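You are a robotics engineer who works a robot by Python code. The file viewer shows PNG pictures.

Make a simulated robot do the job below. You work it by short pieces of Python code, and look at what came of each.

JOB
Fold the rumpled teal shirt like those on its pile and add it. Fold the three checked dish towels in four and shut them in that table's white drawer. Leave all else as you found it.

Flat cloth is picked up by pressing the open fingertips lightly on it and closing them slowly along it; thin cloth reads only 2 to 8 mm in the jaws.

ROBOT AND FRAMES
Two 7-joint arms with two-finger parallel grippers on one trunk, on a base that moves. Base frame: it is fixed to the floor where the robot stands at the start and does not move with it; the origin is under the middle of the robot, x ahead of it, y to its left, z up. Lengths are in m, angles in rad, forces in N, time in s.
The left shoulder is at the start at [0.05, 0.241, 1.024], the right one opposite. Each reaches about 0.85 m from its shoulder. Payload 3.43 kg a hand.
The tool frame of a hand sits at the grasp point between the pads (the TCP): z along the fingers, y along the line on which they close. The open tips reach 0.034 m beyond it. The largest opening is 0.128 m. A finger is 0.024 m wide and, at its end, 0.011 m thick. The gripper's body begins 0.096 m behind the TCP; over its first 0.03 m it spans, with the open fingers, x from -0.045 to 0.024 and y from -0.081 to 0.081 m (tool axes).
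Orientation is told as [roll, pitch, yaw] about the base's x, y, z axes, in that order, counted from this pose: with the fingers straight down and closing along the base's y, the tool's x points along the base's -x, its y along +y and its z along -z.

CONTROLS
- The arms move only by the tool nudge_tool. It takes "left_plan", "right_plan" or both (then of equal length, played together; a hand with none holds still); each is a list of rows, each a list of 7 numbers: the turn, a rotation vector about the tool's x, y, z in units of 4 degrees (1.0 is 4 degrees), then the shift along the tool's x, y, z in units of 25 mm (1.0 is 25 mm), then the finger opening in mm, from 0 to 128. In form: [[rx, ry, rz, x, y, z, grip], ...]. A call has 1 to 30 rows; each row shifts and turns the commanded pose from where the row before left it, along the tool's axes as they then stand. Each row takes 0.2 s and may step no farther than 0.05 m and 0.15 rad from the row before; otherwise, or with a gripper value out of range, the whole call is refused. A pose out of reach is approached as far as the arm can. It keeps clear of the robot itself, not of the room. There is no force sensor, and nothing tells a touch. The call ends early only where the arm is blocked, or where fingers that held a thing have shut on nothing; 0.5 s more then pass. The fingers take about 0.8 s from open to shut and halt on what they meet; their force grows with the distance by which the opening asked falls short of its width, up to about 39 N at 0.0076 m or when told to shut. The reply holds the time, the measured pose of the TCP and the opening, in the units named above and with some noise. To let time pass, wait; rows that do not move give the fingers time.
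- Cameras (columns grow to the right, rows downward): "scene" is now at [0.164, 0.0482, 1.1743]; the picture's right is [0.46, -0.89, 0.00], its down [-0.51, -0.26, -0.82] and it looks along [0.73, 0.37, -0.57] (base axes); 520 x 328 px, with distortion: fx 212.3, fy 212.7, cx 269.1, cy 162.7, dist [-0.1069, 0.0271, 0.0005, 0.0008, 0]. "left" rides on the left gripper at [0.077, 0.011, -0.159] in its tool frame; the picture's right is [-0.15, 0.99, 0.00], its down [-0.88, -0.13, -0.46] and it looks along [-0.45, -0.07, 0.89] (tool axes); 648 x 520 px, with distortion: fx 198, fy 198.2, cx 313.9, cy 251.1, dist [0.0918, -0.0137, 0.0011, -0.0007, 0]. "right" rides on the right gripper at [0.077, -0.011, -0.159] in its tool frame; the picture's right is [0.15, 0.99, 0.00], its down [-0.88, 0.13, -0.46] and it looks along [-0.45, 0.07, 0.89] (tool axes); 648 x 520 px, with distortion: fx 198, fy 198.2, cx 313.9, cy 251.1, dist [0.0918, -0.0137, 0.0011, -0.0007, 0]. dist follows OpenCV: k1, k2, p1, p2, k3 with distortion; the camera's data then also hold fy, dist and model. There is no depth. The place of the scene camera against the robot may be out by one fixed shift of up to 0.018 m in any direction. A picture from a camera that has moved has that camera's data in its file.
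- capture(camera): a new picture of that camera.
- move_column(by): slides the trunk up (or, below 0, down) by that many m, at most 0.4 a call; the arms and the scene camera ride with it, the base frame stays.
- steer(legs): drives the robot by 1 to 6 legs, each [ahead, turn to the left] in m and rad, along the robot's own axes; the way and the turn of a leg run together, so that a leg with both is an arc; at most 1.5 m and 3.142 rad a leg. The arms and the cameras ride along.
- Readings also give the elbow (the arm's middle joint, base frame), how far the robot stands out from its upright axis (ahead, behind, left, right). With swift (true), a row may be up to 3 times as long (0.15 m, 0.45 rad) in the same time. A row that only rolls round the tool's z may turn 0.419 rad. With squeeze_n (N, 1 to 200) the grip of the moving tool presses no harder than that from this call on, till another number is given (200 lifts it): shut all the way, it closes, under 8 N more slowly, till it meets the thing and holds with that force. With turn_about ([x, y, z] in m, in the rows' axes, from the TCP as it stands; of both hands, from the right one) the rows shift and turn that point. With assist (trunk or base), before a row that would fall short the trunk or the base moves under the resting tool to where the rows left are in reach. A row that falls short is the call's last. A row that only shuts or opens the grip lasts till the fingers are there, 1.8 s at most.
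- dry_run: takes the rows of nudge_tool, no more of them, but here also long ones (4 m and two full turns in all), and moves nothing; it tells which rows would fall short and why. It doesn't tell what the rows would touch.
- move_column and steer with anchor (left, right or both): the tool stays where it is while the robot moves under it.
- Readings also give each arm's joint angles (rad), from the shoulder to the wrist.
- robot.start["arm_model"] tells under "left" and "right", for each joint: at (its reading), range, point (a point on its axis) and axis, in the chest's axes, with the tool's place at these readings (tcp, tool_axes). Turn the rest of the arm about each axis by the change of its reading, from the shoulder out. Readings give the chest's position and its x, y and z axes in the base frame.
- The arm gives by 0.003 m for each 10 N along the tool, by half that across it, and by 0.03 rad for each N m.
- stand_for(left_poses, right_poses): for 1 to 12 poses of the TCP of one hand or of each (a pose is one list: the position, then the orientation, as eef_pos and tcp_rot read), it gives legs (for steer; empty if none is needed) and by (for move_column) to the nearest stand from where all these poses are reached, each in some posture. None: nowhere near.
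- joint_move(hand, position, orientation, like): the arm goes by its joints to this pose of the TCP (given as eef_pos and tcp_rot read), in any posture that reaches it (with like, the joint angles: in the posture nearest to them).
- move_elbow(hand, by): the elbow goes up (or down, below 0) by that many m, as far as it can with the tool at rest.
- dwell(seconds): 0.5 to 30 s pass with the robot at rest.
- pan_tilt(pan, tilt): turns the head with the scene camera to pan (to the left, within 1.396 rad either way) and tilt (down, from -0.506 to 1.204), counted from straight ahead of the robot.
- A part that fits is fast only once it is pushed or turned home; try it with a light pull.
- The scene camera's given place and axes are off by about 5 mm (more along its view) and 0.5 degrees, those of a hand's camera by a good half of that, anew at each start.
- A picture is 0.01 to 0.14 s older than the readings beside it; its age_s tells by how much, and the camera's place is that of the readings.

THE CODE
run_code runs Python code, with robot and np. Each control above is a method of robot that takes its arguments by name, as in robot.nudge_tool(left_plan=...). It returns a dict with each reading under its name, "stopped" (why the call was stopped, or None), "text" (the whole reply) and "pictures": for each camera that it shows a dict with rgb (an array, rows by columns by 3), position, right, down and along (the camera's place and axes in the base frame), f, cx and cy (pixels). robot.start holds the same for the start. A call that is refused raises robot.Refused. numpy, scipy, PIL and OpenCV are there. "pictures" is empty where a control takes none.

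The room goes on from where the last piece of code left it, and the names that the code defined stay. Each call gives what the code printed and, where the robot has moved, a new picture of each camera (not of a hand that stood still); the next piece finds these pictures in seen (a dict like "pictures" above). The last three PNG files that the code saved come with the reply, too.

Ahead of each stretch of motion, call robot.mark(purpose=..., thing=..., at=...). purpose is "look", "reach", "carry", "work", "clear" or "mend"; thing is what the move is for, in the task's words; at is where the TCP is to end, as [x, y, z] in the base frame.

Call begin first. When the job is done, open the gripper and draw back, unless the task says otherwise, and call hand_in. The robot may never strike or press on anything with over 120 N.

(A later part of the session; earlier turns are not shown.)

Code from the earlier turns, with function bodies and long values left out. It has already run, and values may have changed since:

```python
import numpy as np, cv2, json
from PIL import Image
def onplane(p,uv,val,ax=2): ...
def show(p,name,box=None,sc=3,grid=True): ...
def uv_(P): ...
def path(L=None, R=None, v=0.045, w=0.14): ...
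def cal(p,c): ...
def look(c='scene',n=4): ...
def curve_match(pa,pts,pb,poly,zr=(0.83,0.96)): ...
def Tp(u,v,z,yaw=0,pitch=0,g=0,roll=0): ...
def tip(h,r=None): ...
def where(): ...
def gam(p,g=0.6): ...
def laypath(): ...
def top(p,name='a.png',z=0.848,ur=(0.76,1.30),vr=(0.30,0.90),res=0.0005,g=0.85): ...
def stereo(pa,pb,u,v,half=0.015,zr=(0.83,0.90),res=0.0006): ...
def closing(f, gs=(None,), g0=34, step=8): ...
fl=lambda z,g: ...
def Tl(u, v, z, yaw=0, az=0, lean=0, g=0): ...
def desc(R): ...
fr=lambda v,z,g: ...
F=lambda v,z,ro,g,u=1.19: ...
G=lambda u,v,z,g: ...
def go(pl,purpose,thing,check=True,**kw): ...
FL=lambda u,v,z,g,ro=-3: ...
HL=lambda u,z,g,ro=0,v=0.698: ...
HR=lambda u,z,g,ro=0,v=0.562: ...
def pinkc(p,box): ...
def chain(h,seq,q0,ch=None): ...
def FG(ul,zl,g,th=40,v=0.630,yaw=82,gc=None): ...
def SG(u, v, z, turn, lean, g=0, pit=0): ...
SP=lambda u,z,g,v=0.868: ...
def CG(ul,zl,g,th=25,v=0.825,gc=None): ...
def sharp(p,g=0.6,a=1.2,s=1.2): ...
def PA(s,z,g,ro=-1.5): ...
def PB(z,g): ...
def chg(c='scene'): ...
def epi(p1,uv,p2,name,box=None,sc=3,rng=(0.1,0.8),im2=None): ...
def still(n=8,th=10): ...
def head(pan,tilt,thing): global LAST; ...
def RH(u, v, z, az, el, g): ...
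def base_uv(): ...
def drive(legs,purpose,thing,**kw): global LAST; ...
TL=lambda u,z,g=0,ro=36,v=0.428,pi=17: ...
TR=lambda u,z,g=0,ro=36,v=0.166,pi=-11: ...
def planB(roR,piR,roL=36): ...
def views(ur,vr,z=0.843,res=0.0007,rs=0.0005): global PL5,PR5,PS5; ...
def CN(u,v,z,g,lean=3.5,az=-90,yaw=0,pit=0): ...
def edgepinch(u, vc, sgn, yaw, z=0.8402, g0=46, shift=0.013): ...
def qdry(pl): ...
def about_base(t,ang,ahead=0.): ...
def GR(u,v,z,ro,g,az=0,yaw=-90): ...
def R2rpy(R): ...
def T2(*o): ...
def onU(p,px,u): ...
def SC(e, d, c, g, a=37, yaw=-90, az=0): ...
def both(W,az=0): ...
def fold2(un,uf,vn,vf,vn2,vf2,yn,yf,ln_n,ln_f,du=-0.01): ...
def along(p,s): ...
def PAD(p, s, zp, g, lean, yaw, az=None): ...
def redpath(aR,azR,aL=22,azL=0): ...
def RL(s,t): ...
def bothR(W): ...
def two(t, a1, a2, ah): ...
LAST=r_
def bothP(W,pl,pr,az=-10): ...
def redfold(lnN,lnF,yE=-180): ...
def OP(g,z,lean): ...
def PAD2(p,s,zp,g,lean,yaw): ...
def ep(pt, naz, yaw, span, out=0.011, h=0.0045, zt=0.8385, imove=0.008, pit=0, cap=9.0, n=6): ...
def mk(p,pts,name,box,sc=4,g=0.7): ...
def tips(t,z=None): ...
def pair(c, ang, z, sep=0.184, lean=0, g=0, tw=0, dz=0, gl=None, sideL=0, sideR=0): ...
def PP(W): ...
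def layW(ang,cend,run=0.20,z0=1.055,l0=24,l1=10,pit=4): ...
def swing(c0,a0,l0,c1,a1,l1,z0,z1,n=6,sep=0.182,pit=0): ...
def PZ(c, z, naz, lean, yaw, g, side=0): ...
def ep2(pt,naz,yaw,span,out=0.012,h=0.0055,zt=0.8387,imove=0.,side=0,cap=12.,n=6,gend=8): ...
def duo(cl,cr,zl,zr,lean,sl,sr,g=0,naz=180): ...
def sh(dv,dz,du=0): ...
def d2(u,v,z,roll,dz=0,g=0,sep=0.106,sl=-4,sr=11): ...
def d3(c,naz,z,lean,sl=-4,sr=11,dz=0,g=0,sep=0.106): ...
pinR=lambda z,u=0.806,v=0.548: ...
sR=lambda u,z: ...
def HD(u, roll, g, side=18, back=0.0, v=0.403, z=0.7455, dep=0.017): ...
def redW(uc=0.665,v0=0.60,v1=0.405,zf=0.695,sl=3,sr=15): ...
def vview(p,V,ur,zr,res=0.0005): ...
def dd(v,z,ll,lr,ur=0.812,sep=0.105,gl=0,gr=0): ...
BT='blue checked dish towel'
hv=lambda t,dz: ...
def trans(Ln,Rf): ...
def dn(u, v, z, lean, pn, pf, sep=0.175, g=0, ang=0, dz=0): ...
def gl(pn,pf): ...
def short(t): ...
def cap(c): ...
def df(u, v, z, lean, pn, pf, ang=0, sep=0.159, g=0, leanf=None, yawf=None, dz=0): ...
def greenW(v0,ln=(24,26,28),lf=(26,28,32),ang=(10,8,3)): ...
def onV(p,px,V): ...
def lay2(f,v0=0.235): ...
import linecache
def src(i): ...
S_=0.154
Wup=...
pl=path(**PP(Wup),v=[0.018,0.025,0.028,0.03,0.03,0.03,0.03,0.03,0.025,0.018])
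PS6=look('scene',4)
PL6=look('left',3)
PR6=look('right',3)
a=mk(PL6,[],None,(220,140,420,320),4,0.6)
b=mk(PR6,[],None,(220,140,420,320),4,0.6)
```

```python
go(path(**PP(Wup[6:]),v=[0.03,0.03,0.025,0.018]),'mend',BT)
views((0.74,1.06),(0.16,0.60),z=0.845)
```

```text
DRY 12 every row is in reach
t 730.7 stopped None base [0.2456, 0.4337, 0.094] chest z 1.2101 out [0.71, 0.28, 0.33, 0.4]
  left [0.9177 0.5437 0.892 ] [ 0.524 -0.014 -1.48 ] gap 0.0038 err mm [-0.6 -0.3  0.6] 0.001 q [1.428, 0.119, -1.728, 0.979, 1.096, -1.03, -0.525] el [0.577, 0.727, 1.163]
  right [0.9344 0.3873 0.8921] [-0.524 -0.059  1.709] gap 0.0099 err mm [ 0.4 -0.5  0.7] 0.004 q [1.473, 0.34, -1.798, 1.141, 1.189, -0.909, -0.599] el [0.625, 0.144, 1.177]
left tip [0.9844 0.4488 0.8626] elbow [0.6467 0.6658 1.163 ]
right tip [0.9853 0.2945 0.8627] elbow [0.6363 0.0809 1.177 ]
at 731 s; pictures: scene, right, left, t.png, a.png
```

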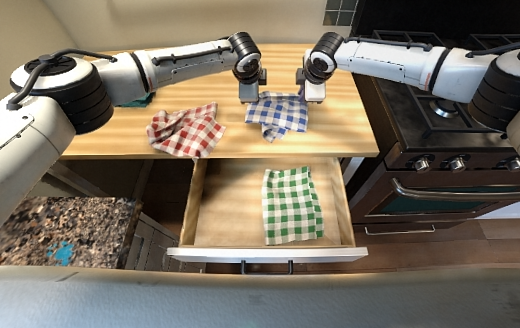

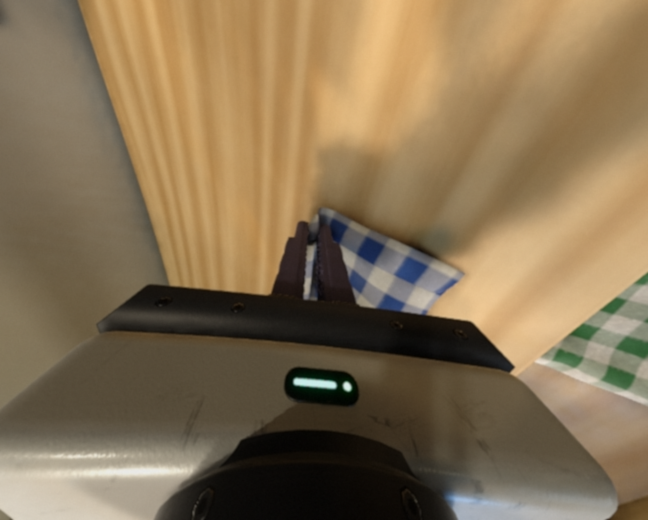

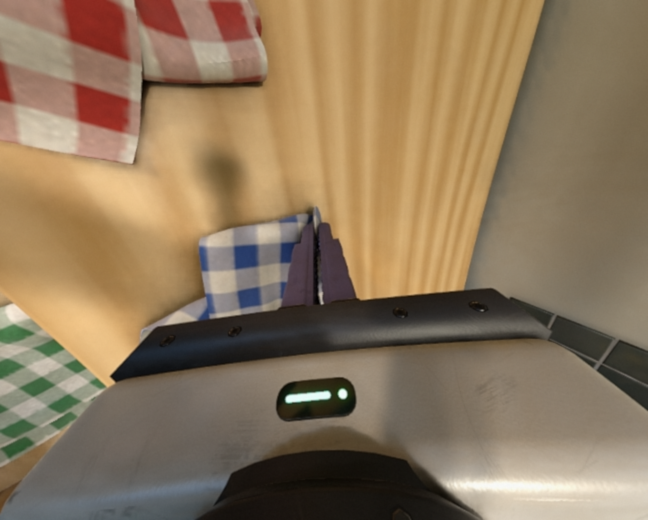

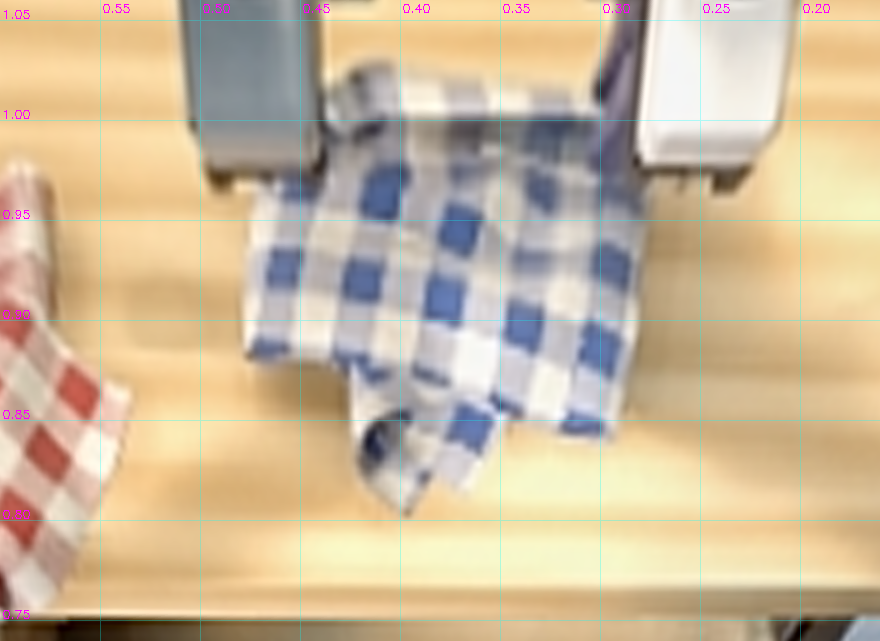

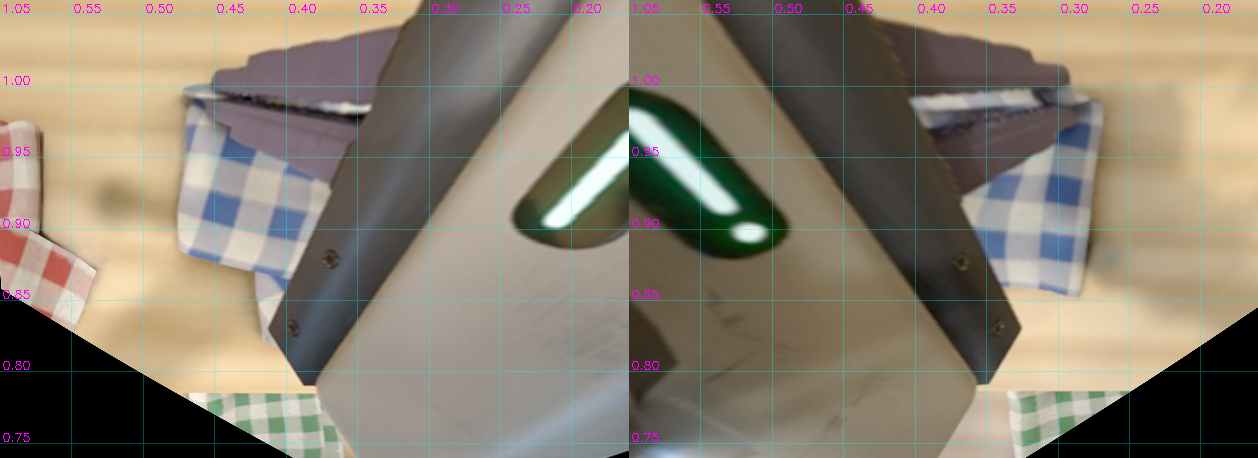

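```python
PR6=look('right',6);PS6=look('scene',6)
show(sharp(PR6,0.6,0.8),'r.png',(300,190,480,325),7)
show(sharp(PS6,0.8,0.8),'s.png',(235,85,320,150),12)
```

```text
at 731 s; pictures: r.png, s.png
```

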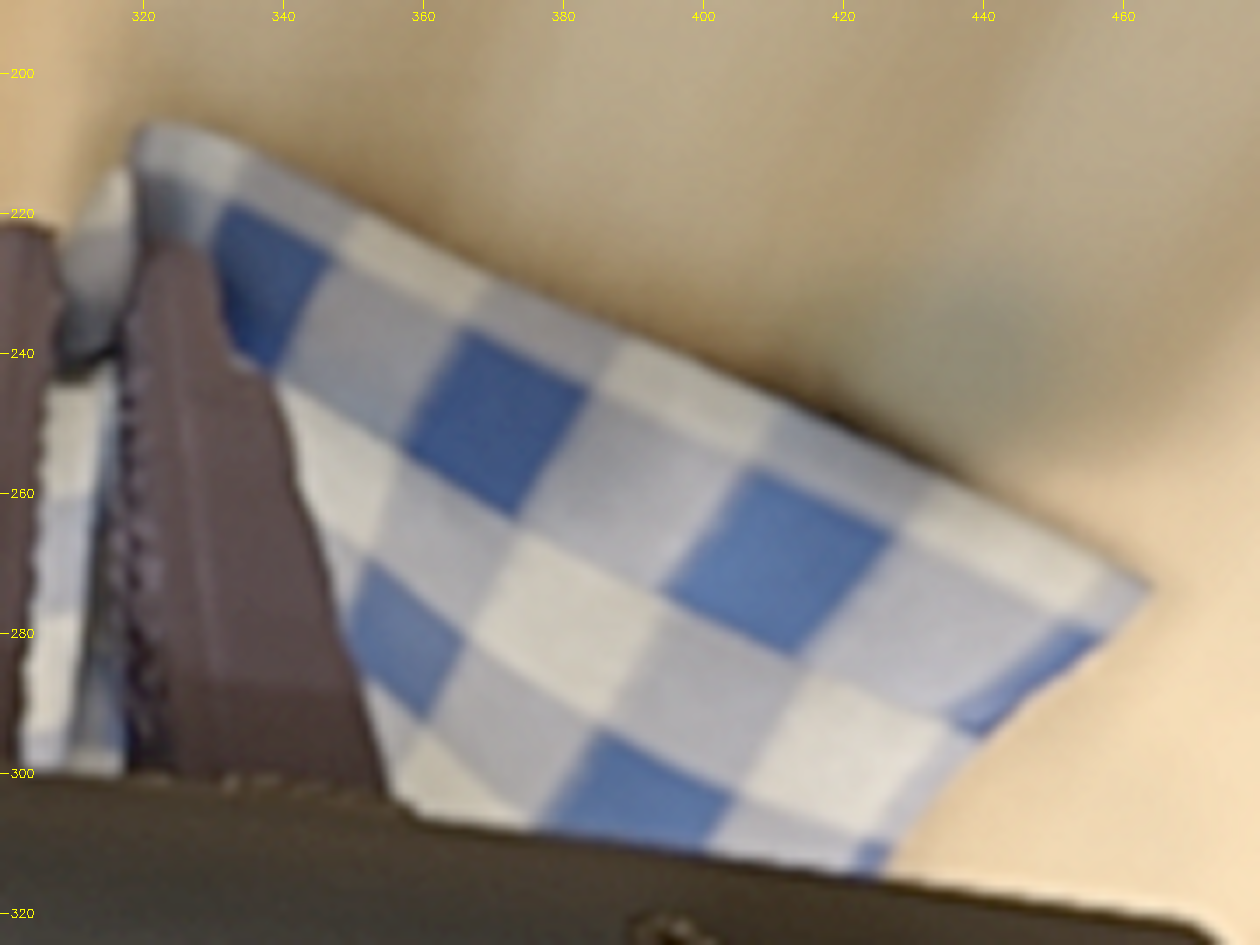

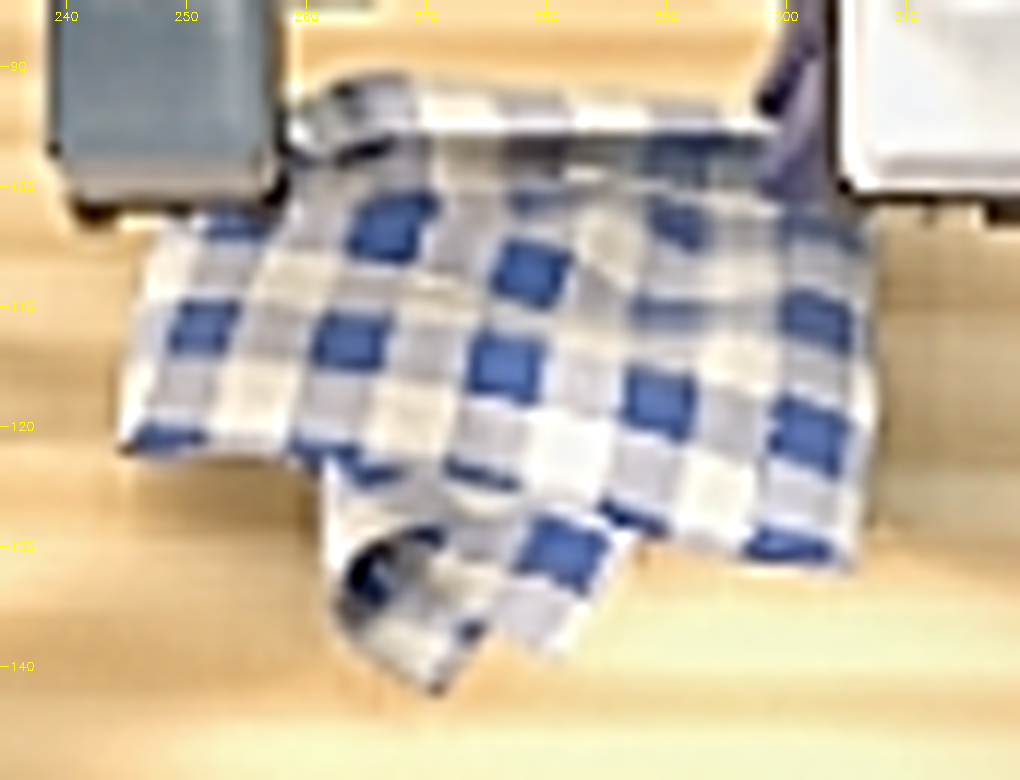

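```python
print(uv_(onplane(PR6,(464,273),0.847)),uv_(onplane(PR6,(400,241),0.848)),uv_(onplane(PS6,(305.5,131.5),0.847)))
T2((PR6,(464,273)),(PS6,(305.5,131.5)))
def relB():
    return [df(0.988,0.295,0.868,28,4,-1,90,sep=S_,g=28),df(0.975,0.295,0.905,26,4,-1,90,sep=S_,g=32)]
for ahead in (0,0.06):
  for pf in (14,20,26):
    WL=ep2((0.867,0.283),88,-2,0.022,h=0.003,zt=0.8425,side=pf,cap=6)
    Rw=PZ((0.87,0.13),0.95,90,22,10,36,8)
    W=relB()+[[PZ((0.93,0.40),0.93,45,16,-50,34,8),PZ((0.93,0.20),0.945,45,20,50,34,4)],[WL[0],Rw],[WL[2],Rw],[WL[-1],Rw]]
    W=[[about_base(x,0,ahead) for x in w] for w in W]
    print(ahead,pf,short(qdry(path(**PP(W),v=0.08,w=0.3))))
```

```text
[[0.8534 0.2844 0.847 ]] [[0.9048 0.2756 0.848 ]] [[0.8407 0.2938 0.847 ]]
[0.8505 0.2906 0.8348] [array([-0.9,  0.5]), array([0.2, 0.1])]
0 14 [('left hand', '8, 9, 10', "the arm would meet the robot's body", '0.041 m')]
0 20 [('left hand', '8, 9, 10', "the arm would meet the robot's body", '0.004 m')]
0 26 OK
0.06 14 OK
0.06 20 OK
0.06 26 OK
at 731 s; pictures: scene
```

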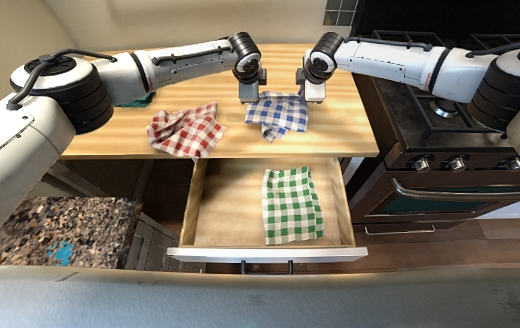

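```python
WL=ep2((0.869,0.282),84,-6,0.022,h=0.003,zt=0.8425,side=23,cap=6)
Rw=PZ((0.87,0.125),0.95,90,22,10,36,8)
W=relB()+[[PZ((0.93,0.40),0.93,45,20,-50,34,10),PZ((0.93,0.20),0.945,45,20,50,34,4)],[WL[0],Rw]]
print(short(qdry(path(**PP(W+[[WL[2],Rw],[WL[-1],Rw]]),v=0.08,w=0.3))))
go(path(**PP(W),v=[0.01,0.025,0.04,0.035]),'mend',BT)
PL6=look('left',4);PR6=look('right',4)
a=mk(sharp(PL6,1,0.6),tips(WL[2]),None,(230,150,400,300),6)
b=mk(sharp(PR6,1,0.6),[],None,(120,130,290,280),6)
Image.fromarray(np.hstack([a,b])).save('b.png')
```

```text
OK
DRY 15 every row is in reach
t 734.4 stopped None base [0.2456, 0.4337, 0.094] chest z 1.2105 out [0.61, 0.28, 0.3, 0.53]
  left [0.8234 0.3704 0.9196] [ 0.073 -0.403 -0.028] gap 0.0348 err mm [0.2 0.  0.3] 0.006 q [1.426, -0.26, -1.623, 0.915, 1.072, -1.353, 1.134] el [0.573, 0.61, 1.167]
  right [0.8503 0.1972 0.9812] [ 0.386 -0.192  0.211] gap 0.0348 err mm [ 0.4 -0.3  0.3] 0.003 q [1.529, 0.909, -1.552, 1.262, 1.894, -1.286, 0.148] el [0.549, -0.011, 1.202]
left tip [0.8698 0.2871 0.8884] elbow [0.631  0.5497 1.167 ]
right tip [0.8703 0.1247 0.9503] elbow [ 0.5452 -0.0658  1.202 ]
at 734 s; pictures: scene, right, left
```

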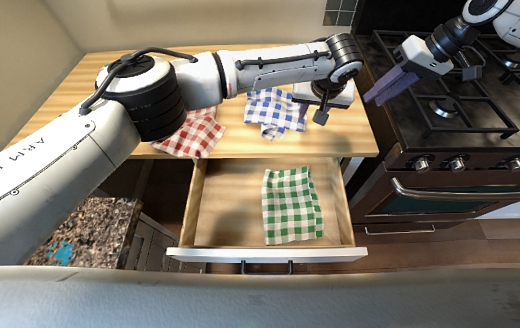

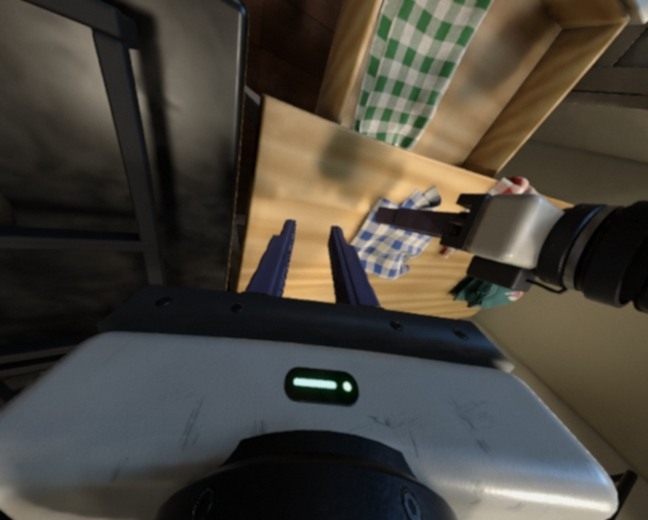

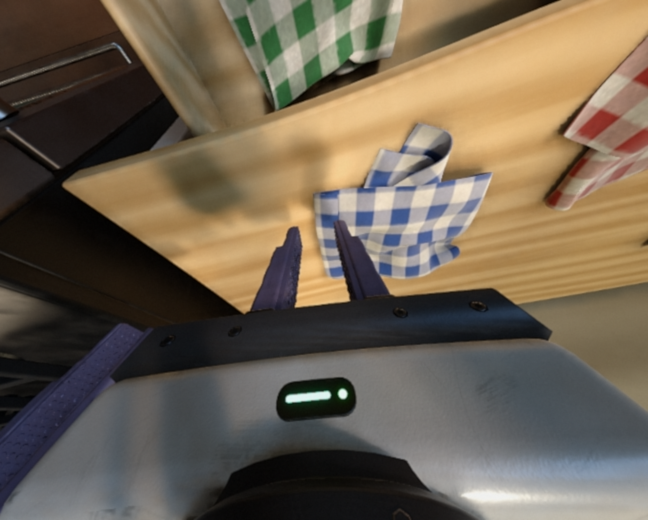

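```python
a=mk(sharp(PL6,1,0.6),tips(WL[2]),None,(270,160,400,290),7)
b=mk(sharp(PR6,1,0.6),[],None,(330,170,460,300),7)
Image.fromarray(np.hstack([a,b])).save('c.png')
print(uv_(onplane(PL6,(314.5,193.5),0.847)))
T2((PL6,(314.5,193.5)),(PR6,(380,197)))
```

```text
[[0.8509 0.2946 0.847 ]]
[0.8554 0.2943 0.8397] [array([-0.2, -0.4]), array([0. , 0.3])]
at 734 s; pictures: c.png
```

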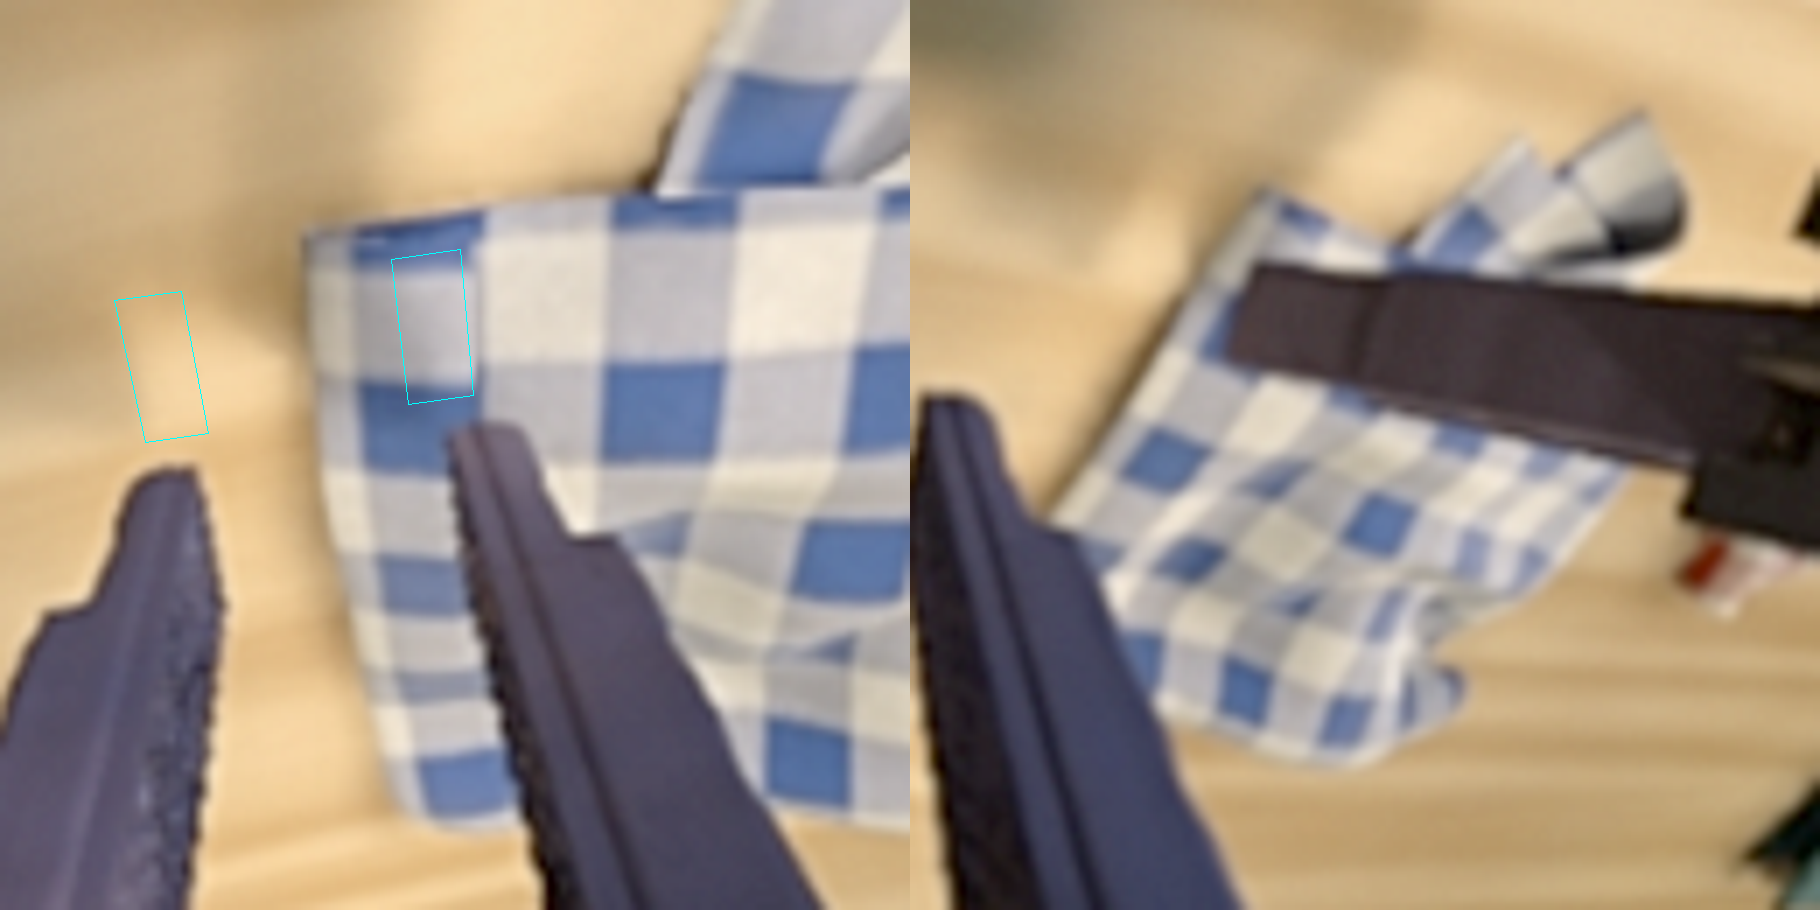

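```python
WL=ep2((0.871,0.2905),80,-10,0.026,h=0.0052,zt=0.8390,side=23,cap=8)
go(path(L=WL[1:],v=[0.02,0.012]+[0.02]*7),'mend',BT)
print(LAST['left_finger_gap'])
go(path(L=[PZ((0.875,0.316),0.866,80,8,-12,0,23),PZ((0.885,0.335),0.905,70,8,-22,0,21)],v=[0.01,0.022]),'mend',BT)
PL6=look('left',3);PR6=look('right',3)
a=mk(sharp(PL6,1,0.6),[],None,(250,160,400,300),6)
b=mk(sharp(PR6,1,0.6),[],None,(330,160,480,300),6)
Image.fromarray(np.hstack([a,b])).save('d.png')
```

```text
DRY 11 every row is in reach
t 736.9 stopped None base [0.2456, 0.4337, 0.094] chest z 1.2105 out [0.61, 0.28, 0.3, 0.53]
  left [0.8255 0.3938 0.8767] [ 0.152 -0.398 -0.131] gap 0.0043 err mm [-0.2 -0.8  1.1] 0.003 q [1.358, -0.229, -1.677, 0.913, 1.014, -1.309, 1.059] el [0.571, 0.619, 1.145]
  right [0.8499 0.1975 0.9813] [ 0.386 -0.194  0.211] gap 0.0348 err mm [0.  0.  0.4] 0.002 q [1.529, 0.909, -1.55, 1.264, 1.894, -1.286, 0.15] el [0.549, -0.011, 1.202]
left tip [0.8745 0.3114 0.8457] elbow [0.6299 0.5589 1.145 ]
right tip [0.87   0.1251 0.9504] elbow [ 0.5452 -0.0658  1.202 ]
0.0043
DRY 6 every row is in reach
t 738.5 stopped None base [0.2456, 0.4337, 0.094] chest z 1.2113 out [0.61, 0.28, 0.3, 0.53]
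  left [0.8343 0.4207 0.9365] [ 0.145 -0.353 -0.33 ] gap 0.0023 err mm [-0.  -0.1  0. ] 0.008 q [1.466, -0.08, -1.604, 1.07, 1.141, -1.342, 0.805] el [0.582, 0.665, 1.179]
  right [0.8501 0.1978 0.9812] [ 0.386 -0.194  0.211] gap 0.0348 err mm [0.2 0.3 0.3] 0.002 q [1.527, 0.909, -1.552, 1.264, 1.894, -1.285, 0.15] el [0.549, -0.011, 1.203]
left tip [0.8848 0.3349 0.9049] elbow [0.6455 0.6036 1.179 ]
right tip [0.8702 0.1253 0.9503] elbow [ 0.5452 -0.0658  1.203 ]
at 739 s; pictures: scene, left, d.png
```

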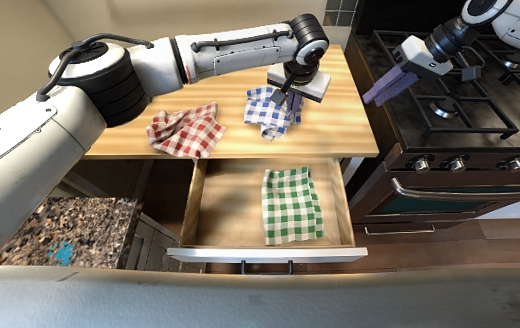

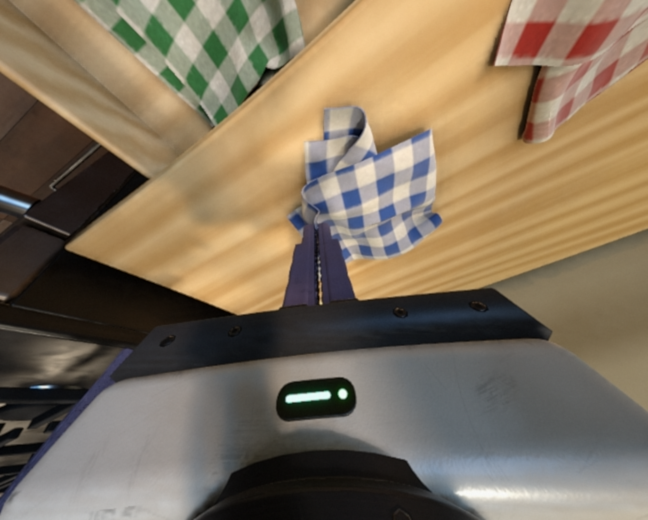

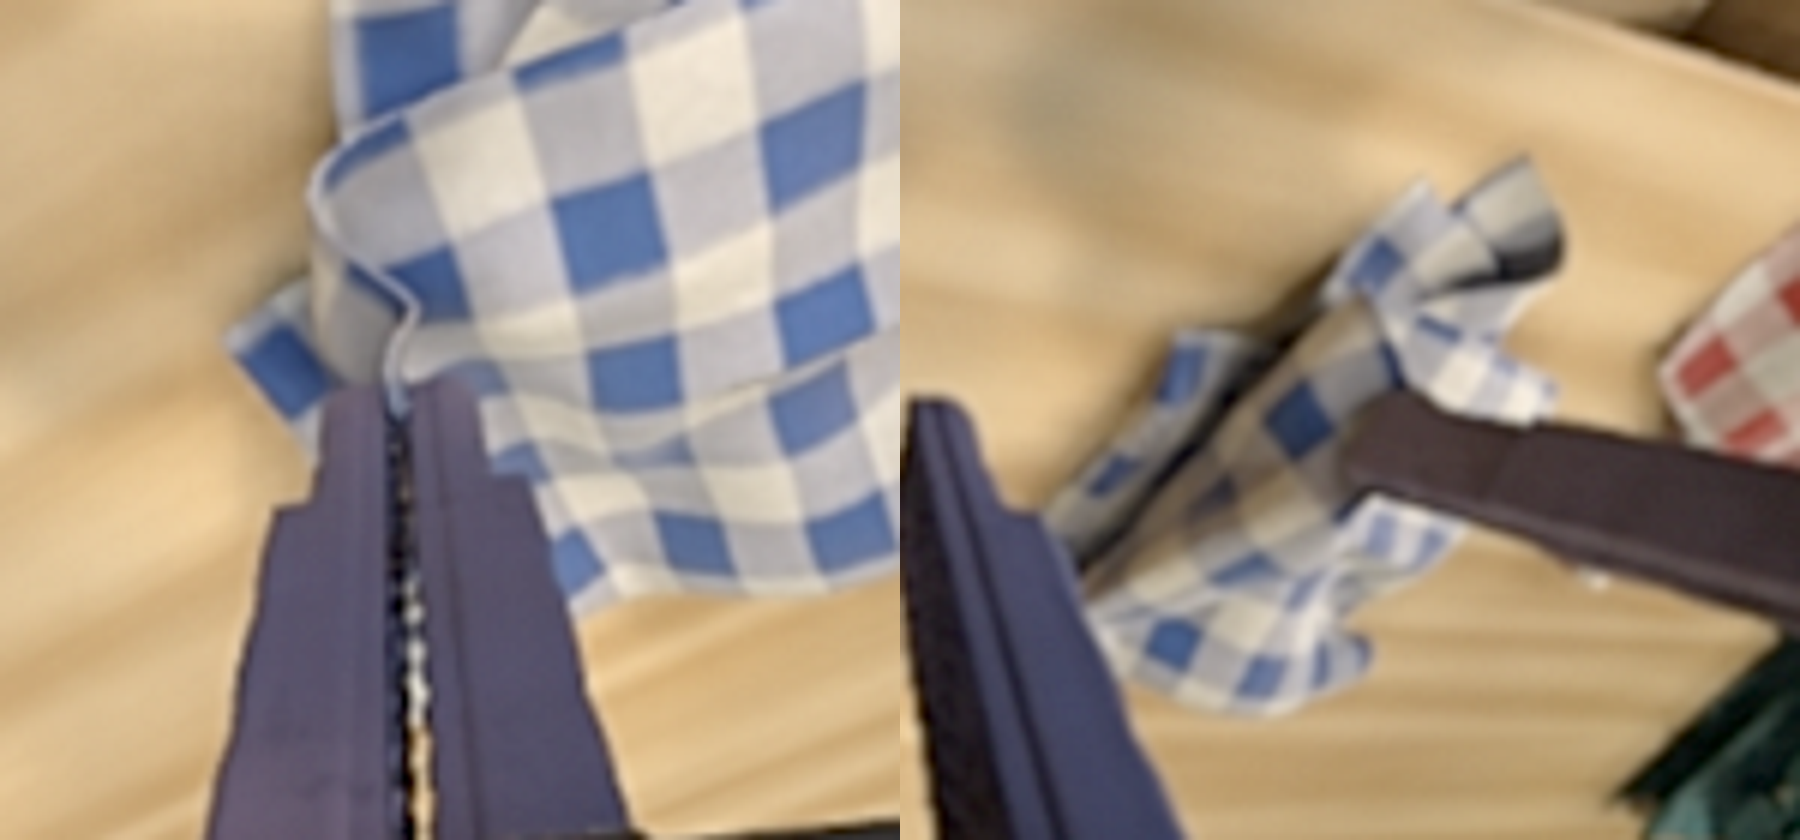

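```python
T2((PL6,(250+226/6-.5,160+340/6-.5)),(PR6,(330+(1174-900)/6-.5,160+333/6-.5)))
cR=uv_(onplane(PL6,(250+226/6-.5,160+340/6-.5),0.843))[0];print(cR)
WR=ep2((cR[0]+0.016,cR[1]-0.002),84,-6,0.026,h=0.0052,zt=0.8390,side=12,cap=8)
Lw=Tl(0.925,0.43,0.935,-62,-50,28,0)
L=[Tl(0.905,0.385,0.925,-42,-15,24,0),Lw];R=[PZ((0.885,0.19),0.925,88,18,2,37,10),WR[0]]
print(short(qdry(path(L=L+[None,None],R=R+[WR[2],WR[-1]],v=0.08,w=0.3))))
go(path(L=L,R=R,v=[0.03,0.03]),'mend',BT)
PL6=look('left',3);PR6=look('right',4)
mk(sharp(PR6,1,0.6),tips(WR[2]),'e.png',(270,160,420,300),7);
```

```text
[0.8881 0.3029 0.8427] [array([-0.1, -0.1]), array([-0. ,  0.1])]
[0.8881 0.303  0.843 ]
OK
DRY 8 every row is in reach
t 741.0 stopped None base [0.2456, 0.4336, 0.094] chest z 1.2109 out [0.66, 0.28, 0.4, 0.4]
  left [0.8663 0.5305 0.9653] [ 0.112 -0.476 -1.003] gap 0.0023 err mm [ 0.3 -0.8  0.3] 0.007 q [1.44, 0.37, -1.473, 1.244, 1.435, -1.089, -0.206] el [0.557, 0.802, 1.174]
  right [0.8625 0.393  0.9174] [ 0.11  -0.211 -0.033] gap 0.0377 err mm [ 0.  -0.3  0.4] 0.006 q [1.538, 0.358, -1.731, 1.215, 1.478, -1.192, 1.011] el [0.626, 0.139, 1.198]
left tip [0.9253 0.4293 0.9353] elbow [0.6343 0.7424 1.174 ]
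right tip [0.9049 0.3077 0.8844] elbow [0.6367 0.0758 1.198 ]
at 741 s; pictures: scene, right, left, e.png
```

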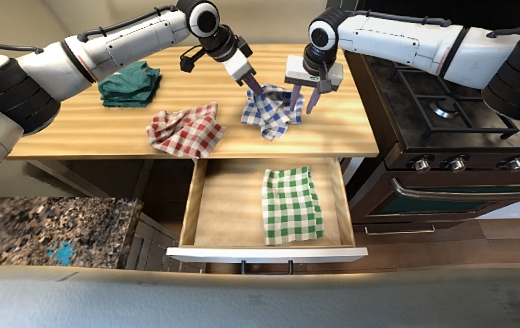

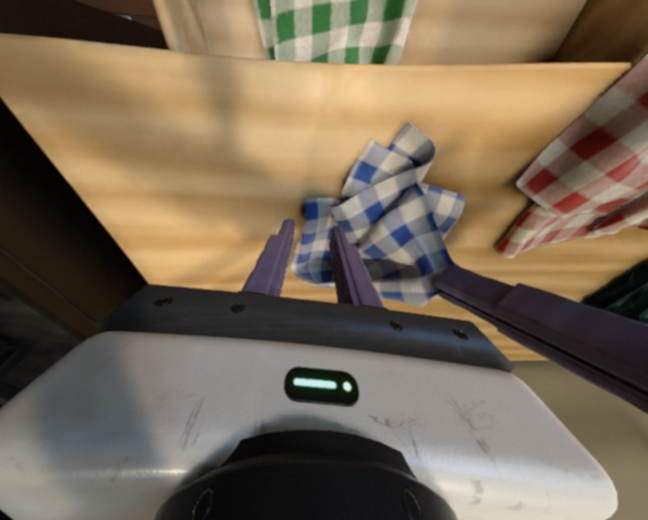

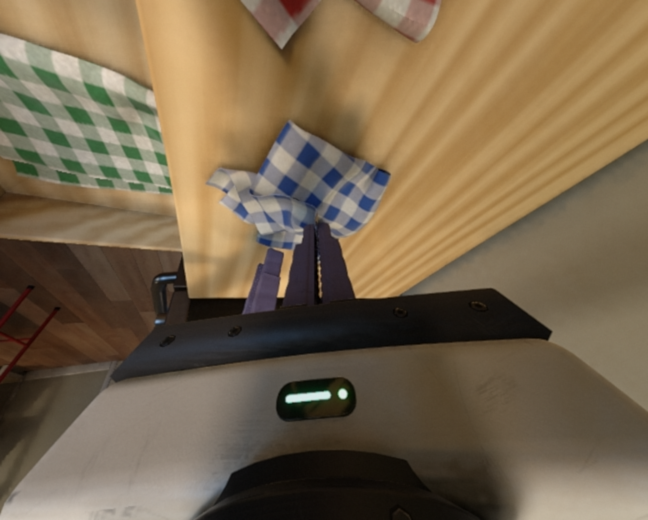

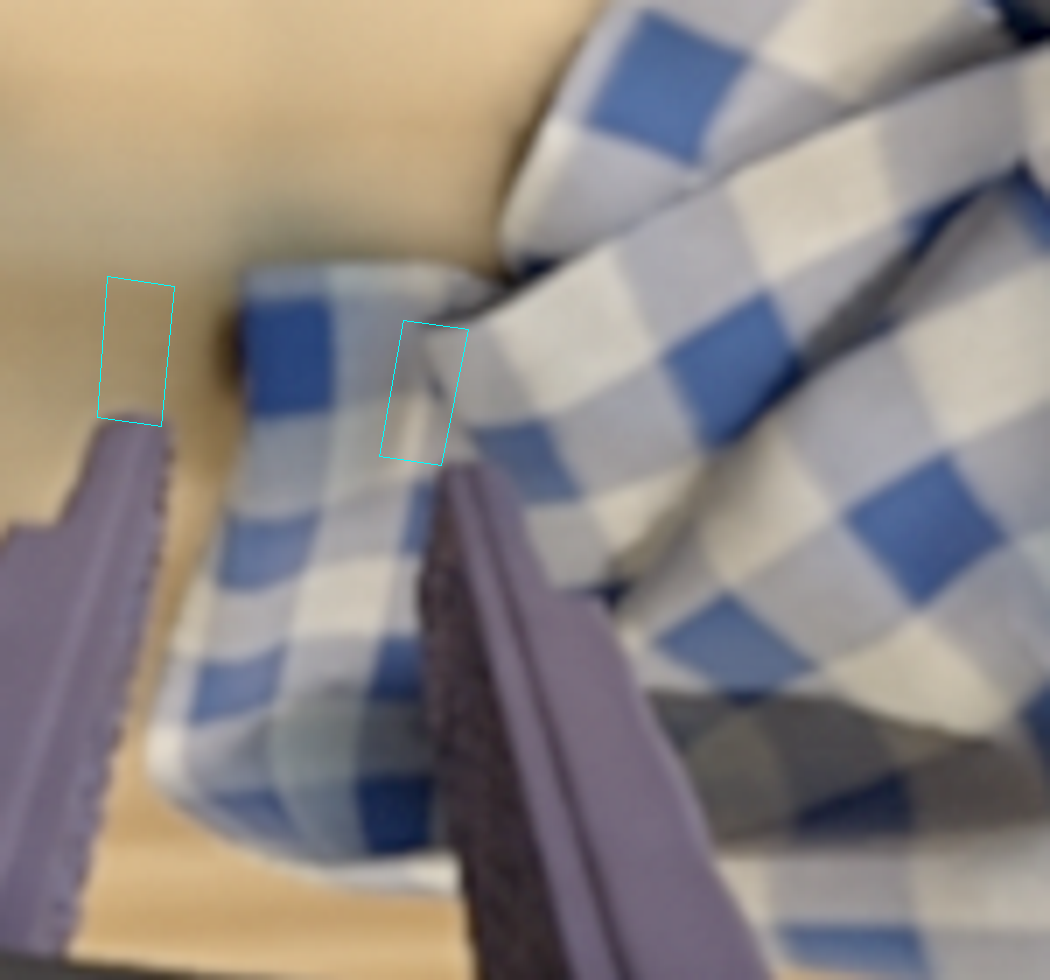

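```python
WR=ep2((cR[0]+0.017,cR[1]-0.002),84,-6,0.019,h=0.0045,zt=0.8389,side=12,cap=8,n=5)
go(path(R=WR[1:],v=[0.02,0.012]+[0.02]*6),'mend',BT)
go(path(R=[PZ((0.903,0.312),0.864,84,9,-2,0,12),PZ((0.895,0.295),0.90,70,11,14,0,12)],v=[0.01,0.022]),'mend',BT)
PR6=look('right',3);PS6=look('scene',3)
a=mk(sharp(PR6,1,0.6),[],None,(270,160,420,300),6,0.55);b=mk(sharp(PS6,1,0.6),[],None,(230,65,320,149),10,0.8)
Image.fromarray(np.hstack([a,b])).save('d.png')
```

```text
DRY 10 every row is in reach
t 743.4 stopped None base [0.2456, 0.4337, 0.094] chest z 1.2114 out [0.66, 0.28, 0.4, 0.39]
  left [0.8663 0.5308 0.9653] [ 0.112 -0.476 -1.011] gap 0.0023 err mm [ 0.3 -0.5  0.3] 0.002 q [1.438, 0.37, -1.473, 1.243, 1.438, -1.089, -0.216] el [0.557, 0.802, 1.174]
  right [0.8633 0.4005 0.8772] [ 0.143 -0.204 -0.033] gap 0.0023 err mm [-0.2  0.2  1.6] 0.004 q [1.466, 0.335, -1.752, 1.159, 1.473, -1.101, 0.983] el [0.625, 0.146, 1.176]
left tip [0.9252 0.4295 0.9353] elbow [0.6343 0.7424 1.174 ]
right tip [0.9064 0.3162 0.8442] elbow [0.6365 0.0829 1.176 ]
DRY 6 every row is in reach
t 745.6 stopped None base [0.2456, 0.4337, 0.094] chest z 1.2112 out [0.66, 0.28, 0.4, 0.45]
  left [0.8665 0.5308 0.9653] [ 0.112 -0.476 -1.011] gap 0.0023 err mm [ 0.5 -0.5  0.3] 0.002 q [1.438, 0.37, -1.473, 1.243, 1.44, -1.091, -0.216] el [0.557, 0.802, 1.174]
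  right [0.8532 0.3737 0.9313] [ 0.171 -0.311  0.297] gap 0.0023 err mm [ 0.3 -0.7 -0.6] 0.005 q [1.538, 0.545, -1.709, 1.4, 1.513, -1.065, 0.651] el [0.609, 0.084, 1.2]
left tip [0.9254 0.4295 0.9353] elbow [0.6343 0.7424 1.174 ]
right tip [0.8952 0.2943 0.8994] elbow [0.6143 0.0228 1.2   ]
at 746 s; pictures: scene, right, d.png
```

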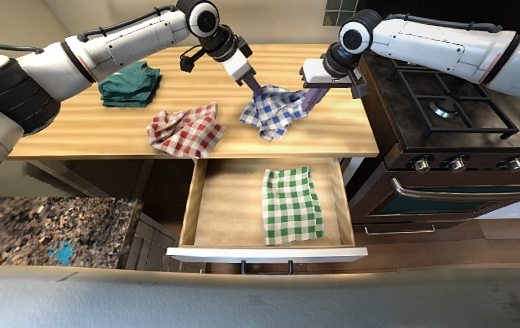

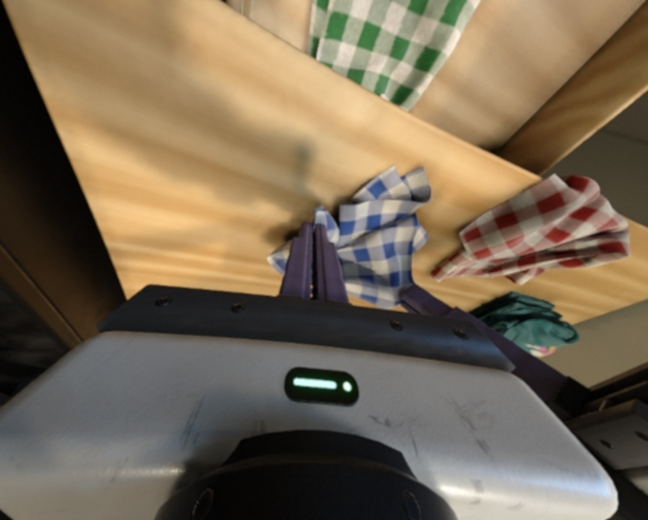

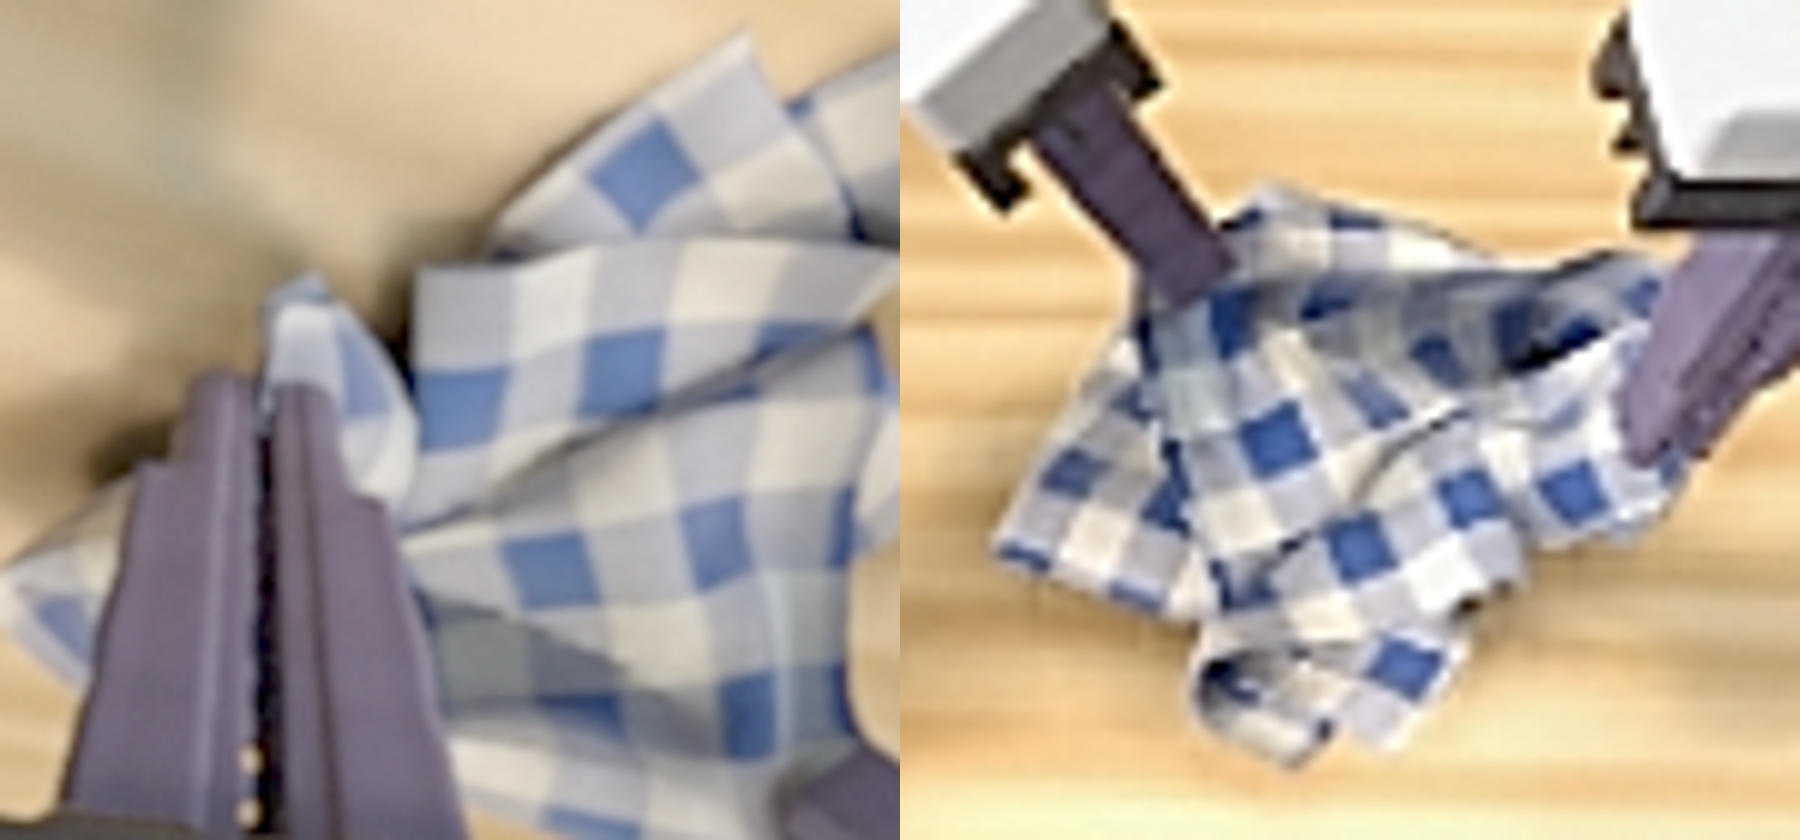

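```python
L=[GR(0.915,0.455,0.99,24,0,0,-76),GR(0.90,0.482,1.10,28,0,0,-88),GR(0.87,0.492,1.24,32,0,0,-90),GR(0.82,0.495,1.335,32,0,0,-90)]
R=[GR(0.897,0.268,0.975,20,0,0,50),GR(0.895,0.232,1.10,28,0,0,82),GR(0.87,0.218,1.24,32,0,0,90),GR(0.82,0.215,1.335,32,0,0,90)]
pl=path(L=L,R=R,v=[0.028,0.032,0.032,0.026])
t_=short(qdry(pl));print(t_)
if t_=='OK':
    go(pl,'mend',BT)
    PS6=look('scene',4);PL6=look('left',3);PR6=look('right',3)
    a=mk(sharp(PL6,1,0.6),[],None,(240,170,400,320),6,0.6);b=mk(sharp(PR6,1,0.6),[],None,(240,170,400,320),6,0.6)
    Image.fromarray(np.hstack([a,b])).save('b.png');show(gam(PS6,0.7),'s.png',(150,0,420,200),4)
```

```text
OK
DRY 21 every row is in reach
t 750.3 stopped None base [0.2456, 0.4337, 0.094] chest z 1.2119 out [0.54, 0.28, 0.38, 0.46]
  left [0.7487 0.5709 1.364 ] [ 0.555  0.005 -1.468] gap 0.0023 err mm [ 0.1 -1.7  0.2] 0.007 q [2.285, 0.312, -1.419, 1.283, 1.658, -1.812, -0.579] el [0.491, 0.778, 1.411]
  right [0.7761 0.2928 1.3635] [-0.558 -0.002  1.665] gap 0.0023 err mm [-0.4 -1.2 -0.3] 0.006 q [2.342, 0.597, -1.515, 1.419, 1.719, -1.77, -0.726] el [0.527, 0.062, 1.399]
left tip [0.8199 0.4935 1.3351] elbow [0.5662 0.7251 1.411 ]
right tip [0.8195 0.2138 1.3347] elbow [0.5306 0.0091 1.399 ]
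at 754 s; pictures: scene, right, left, b.png, s.png
```

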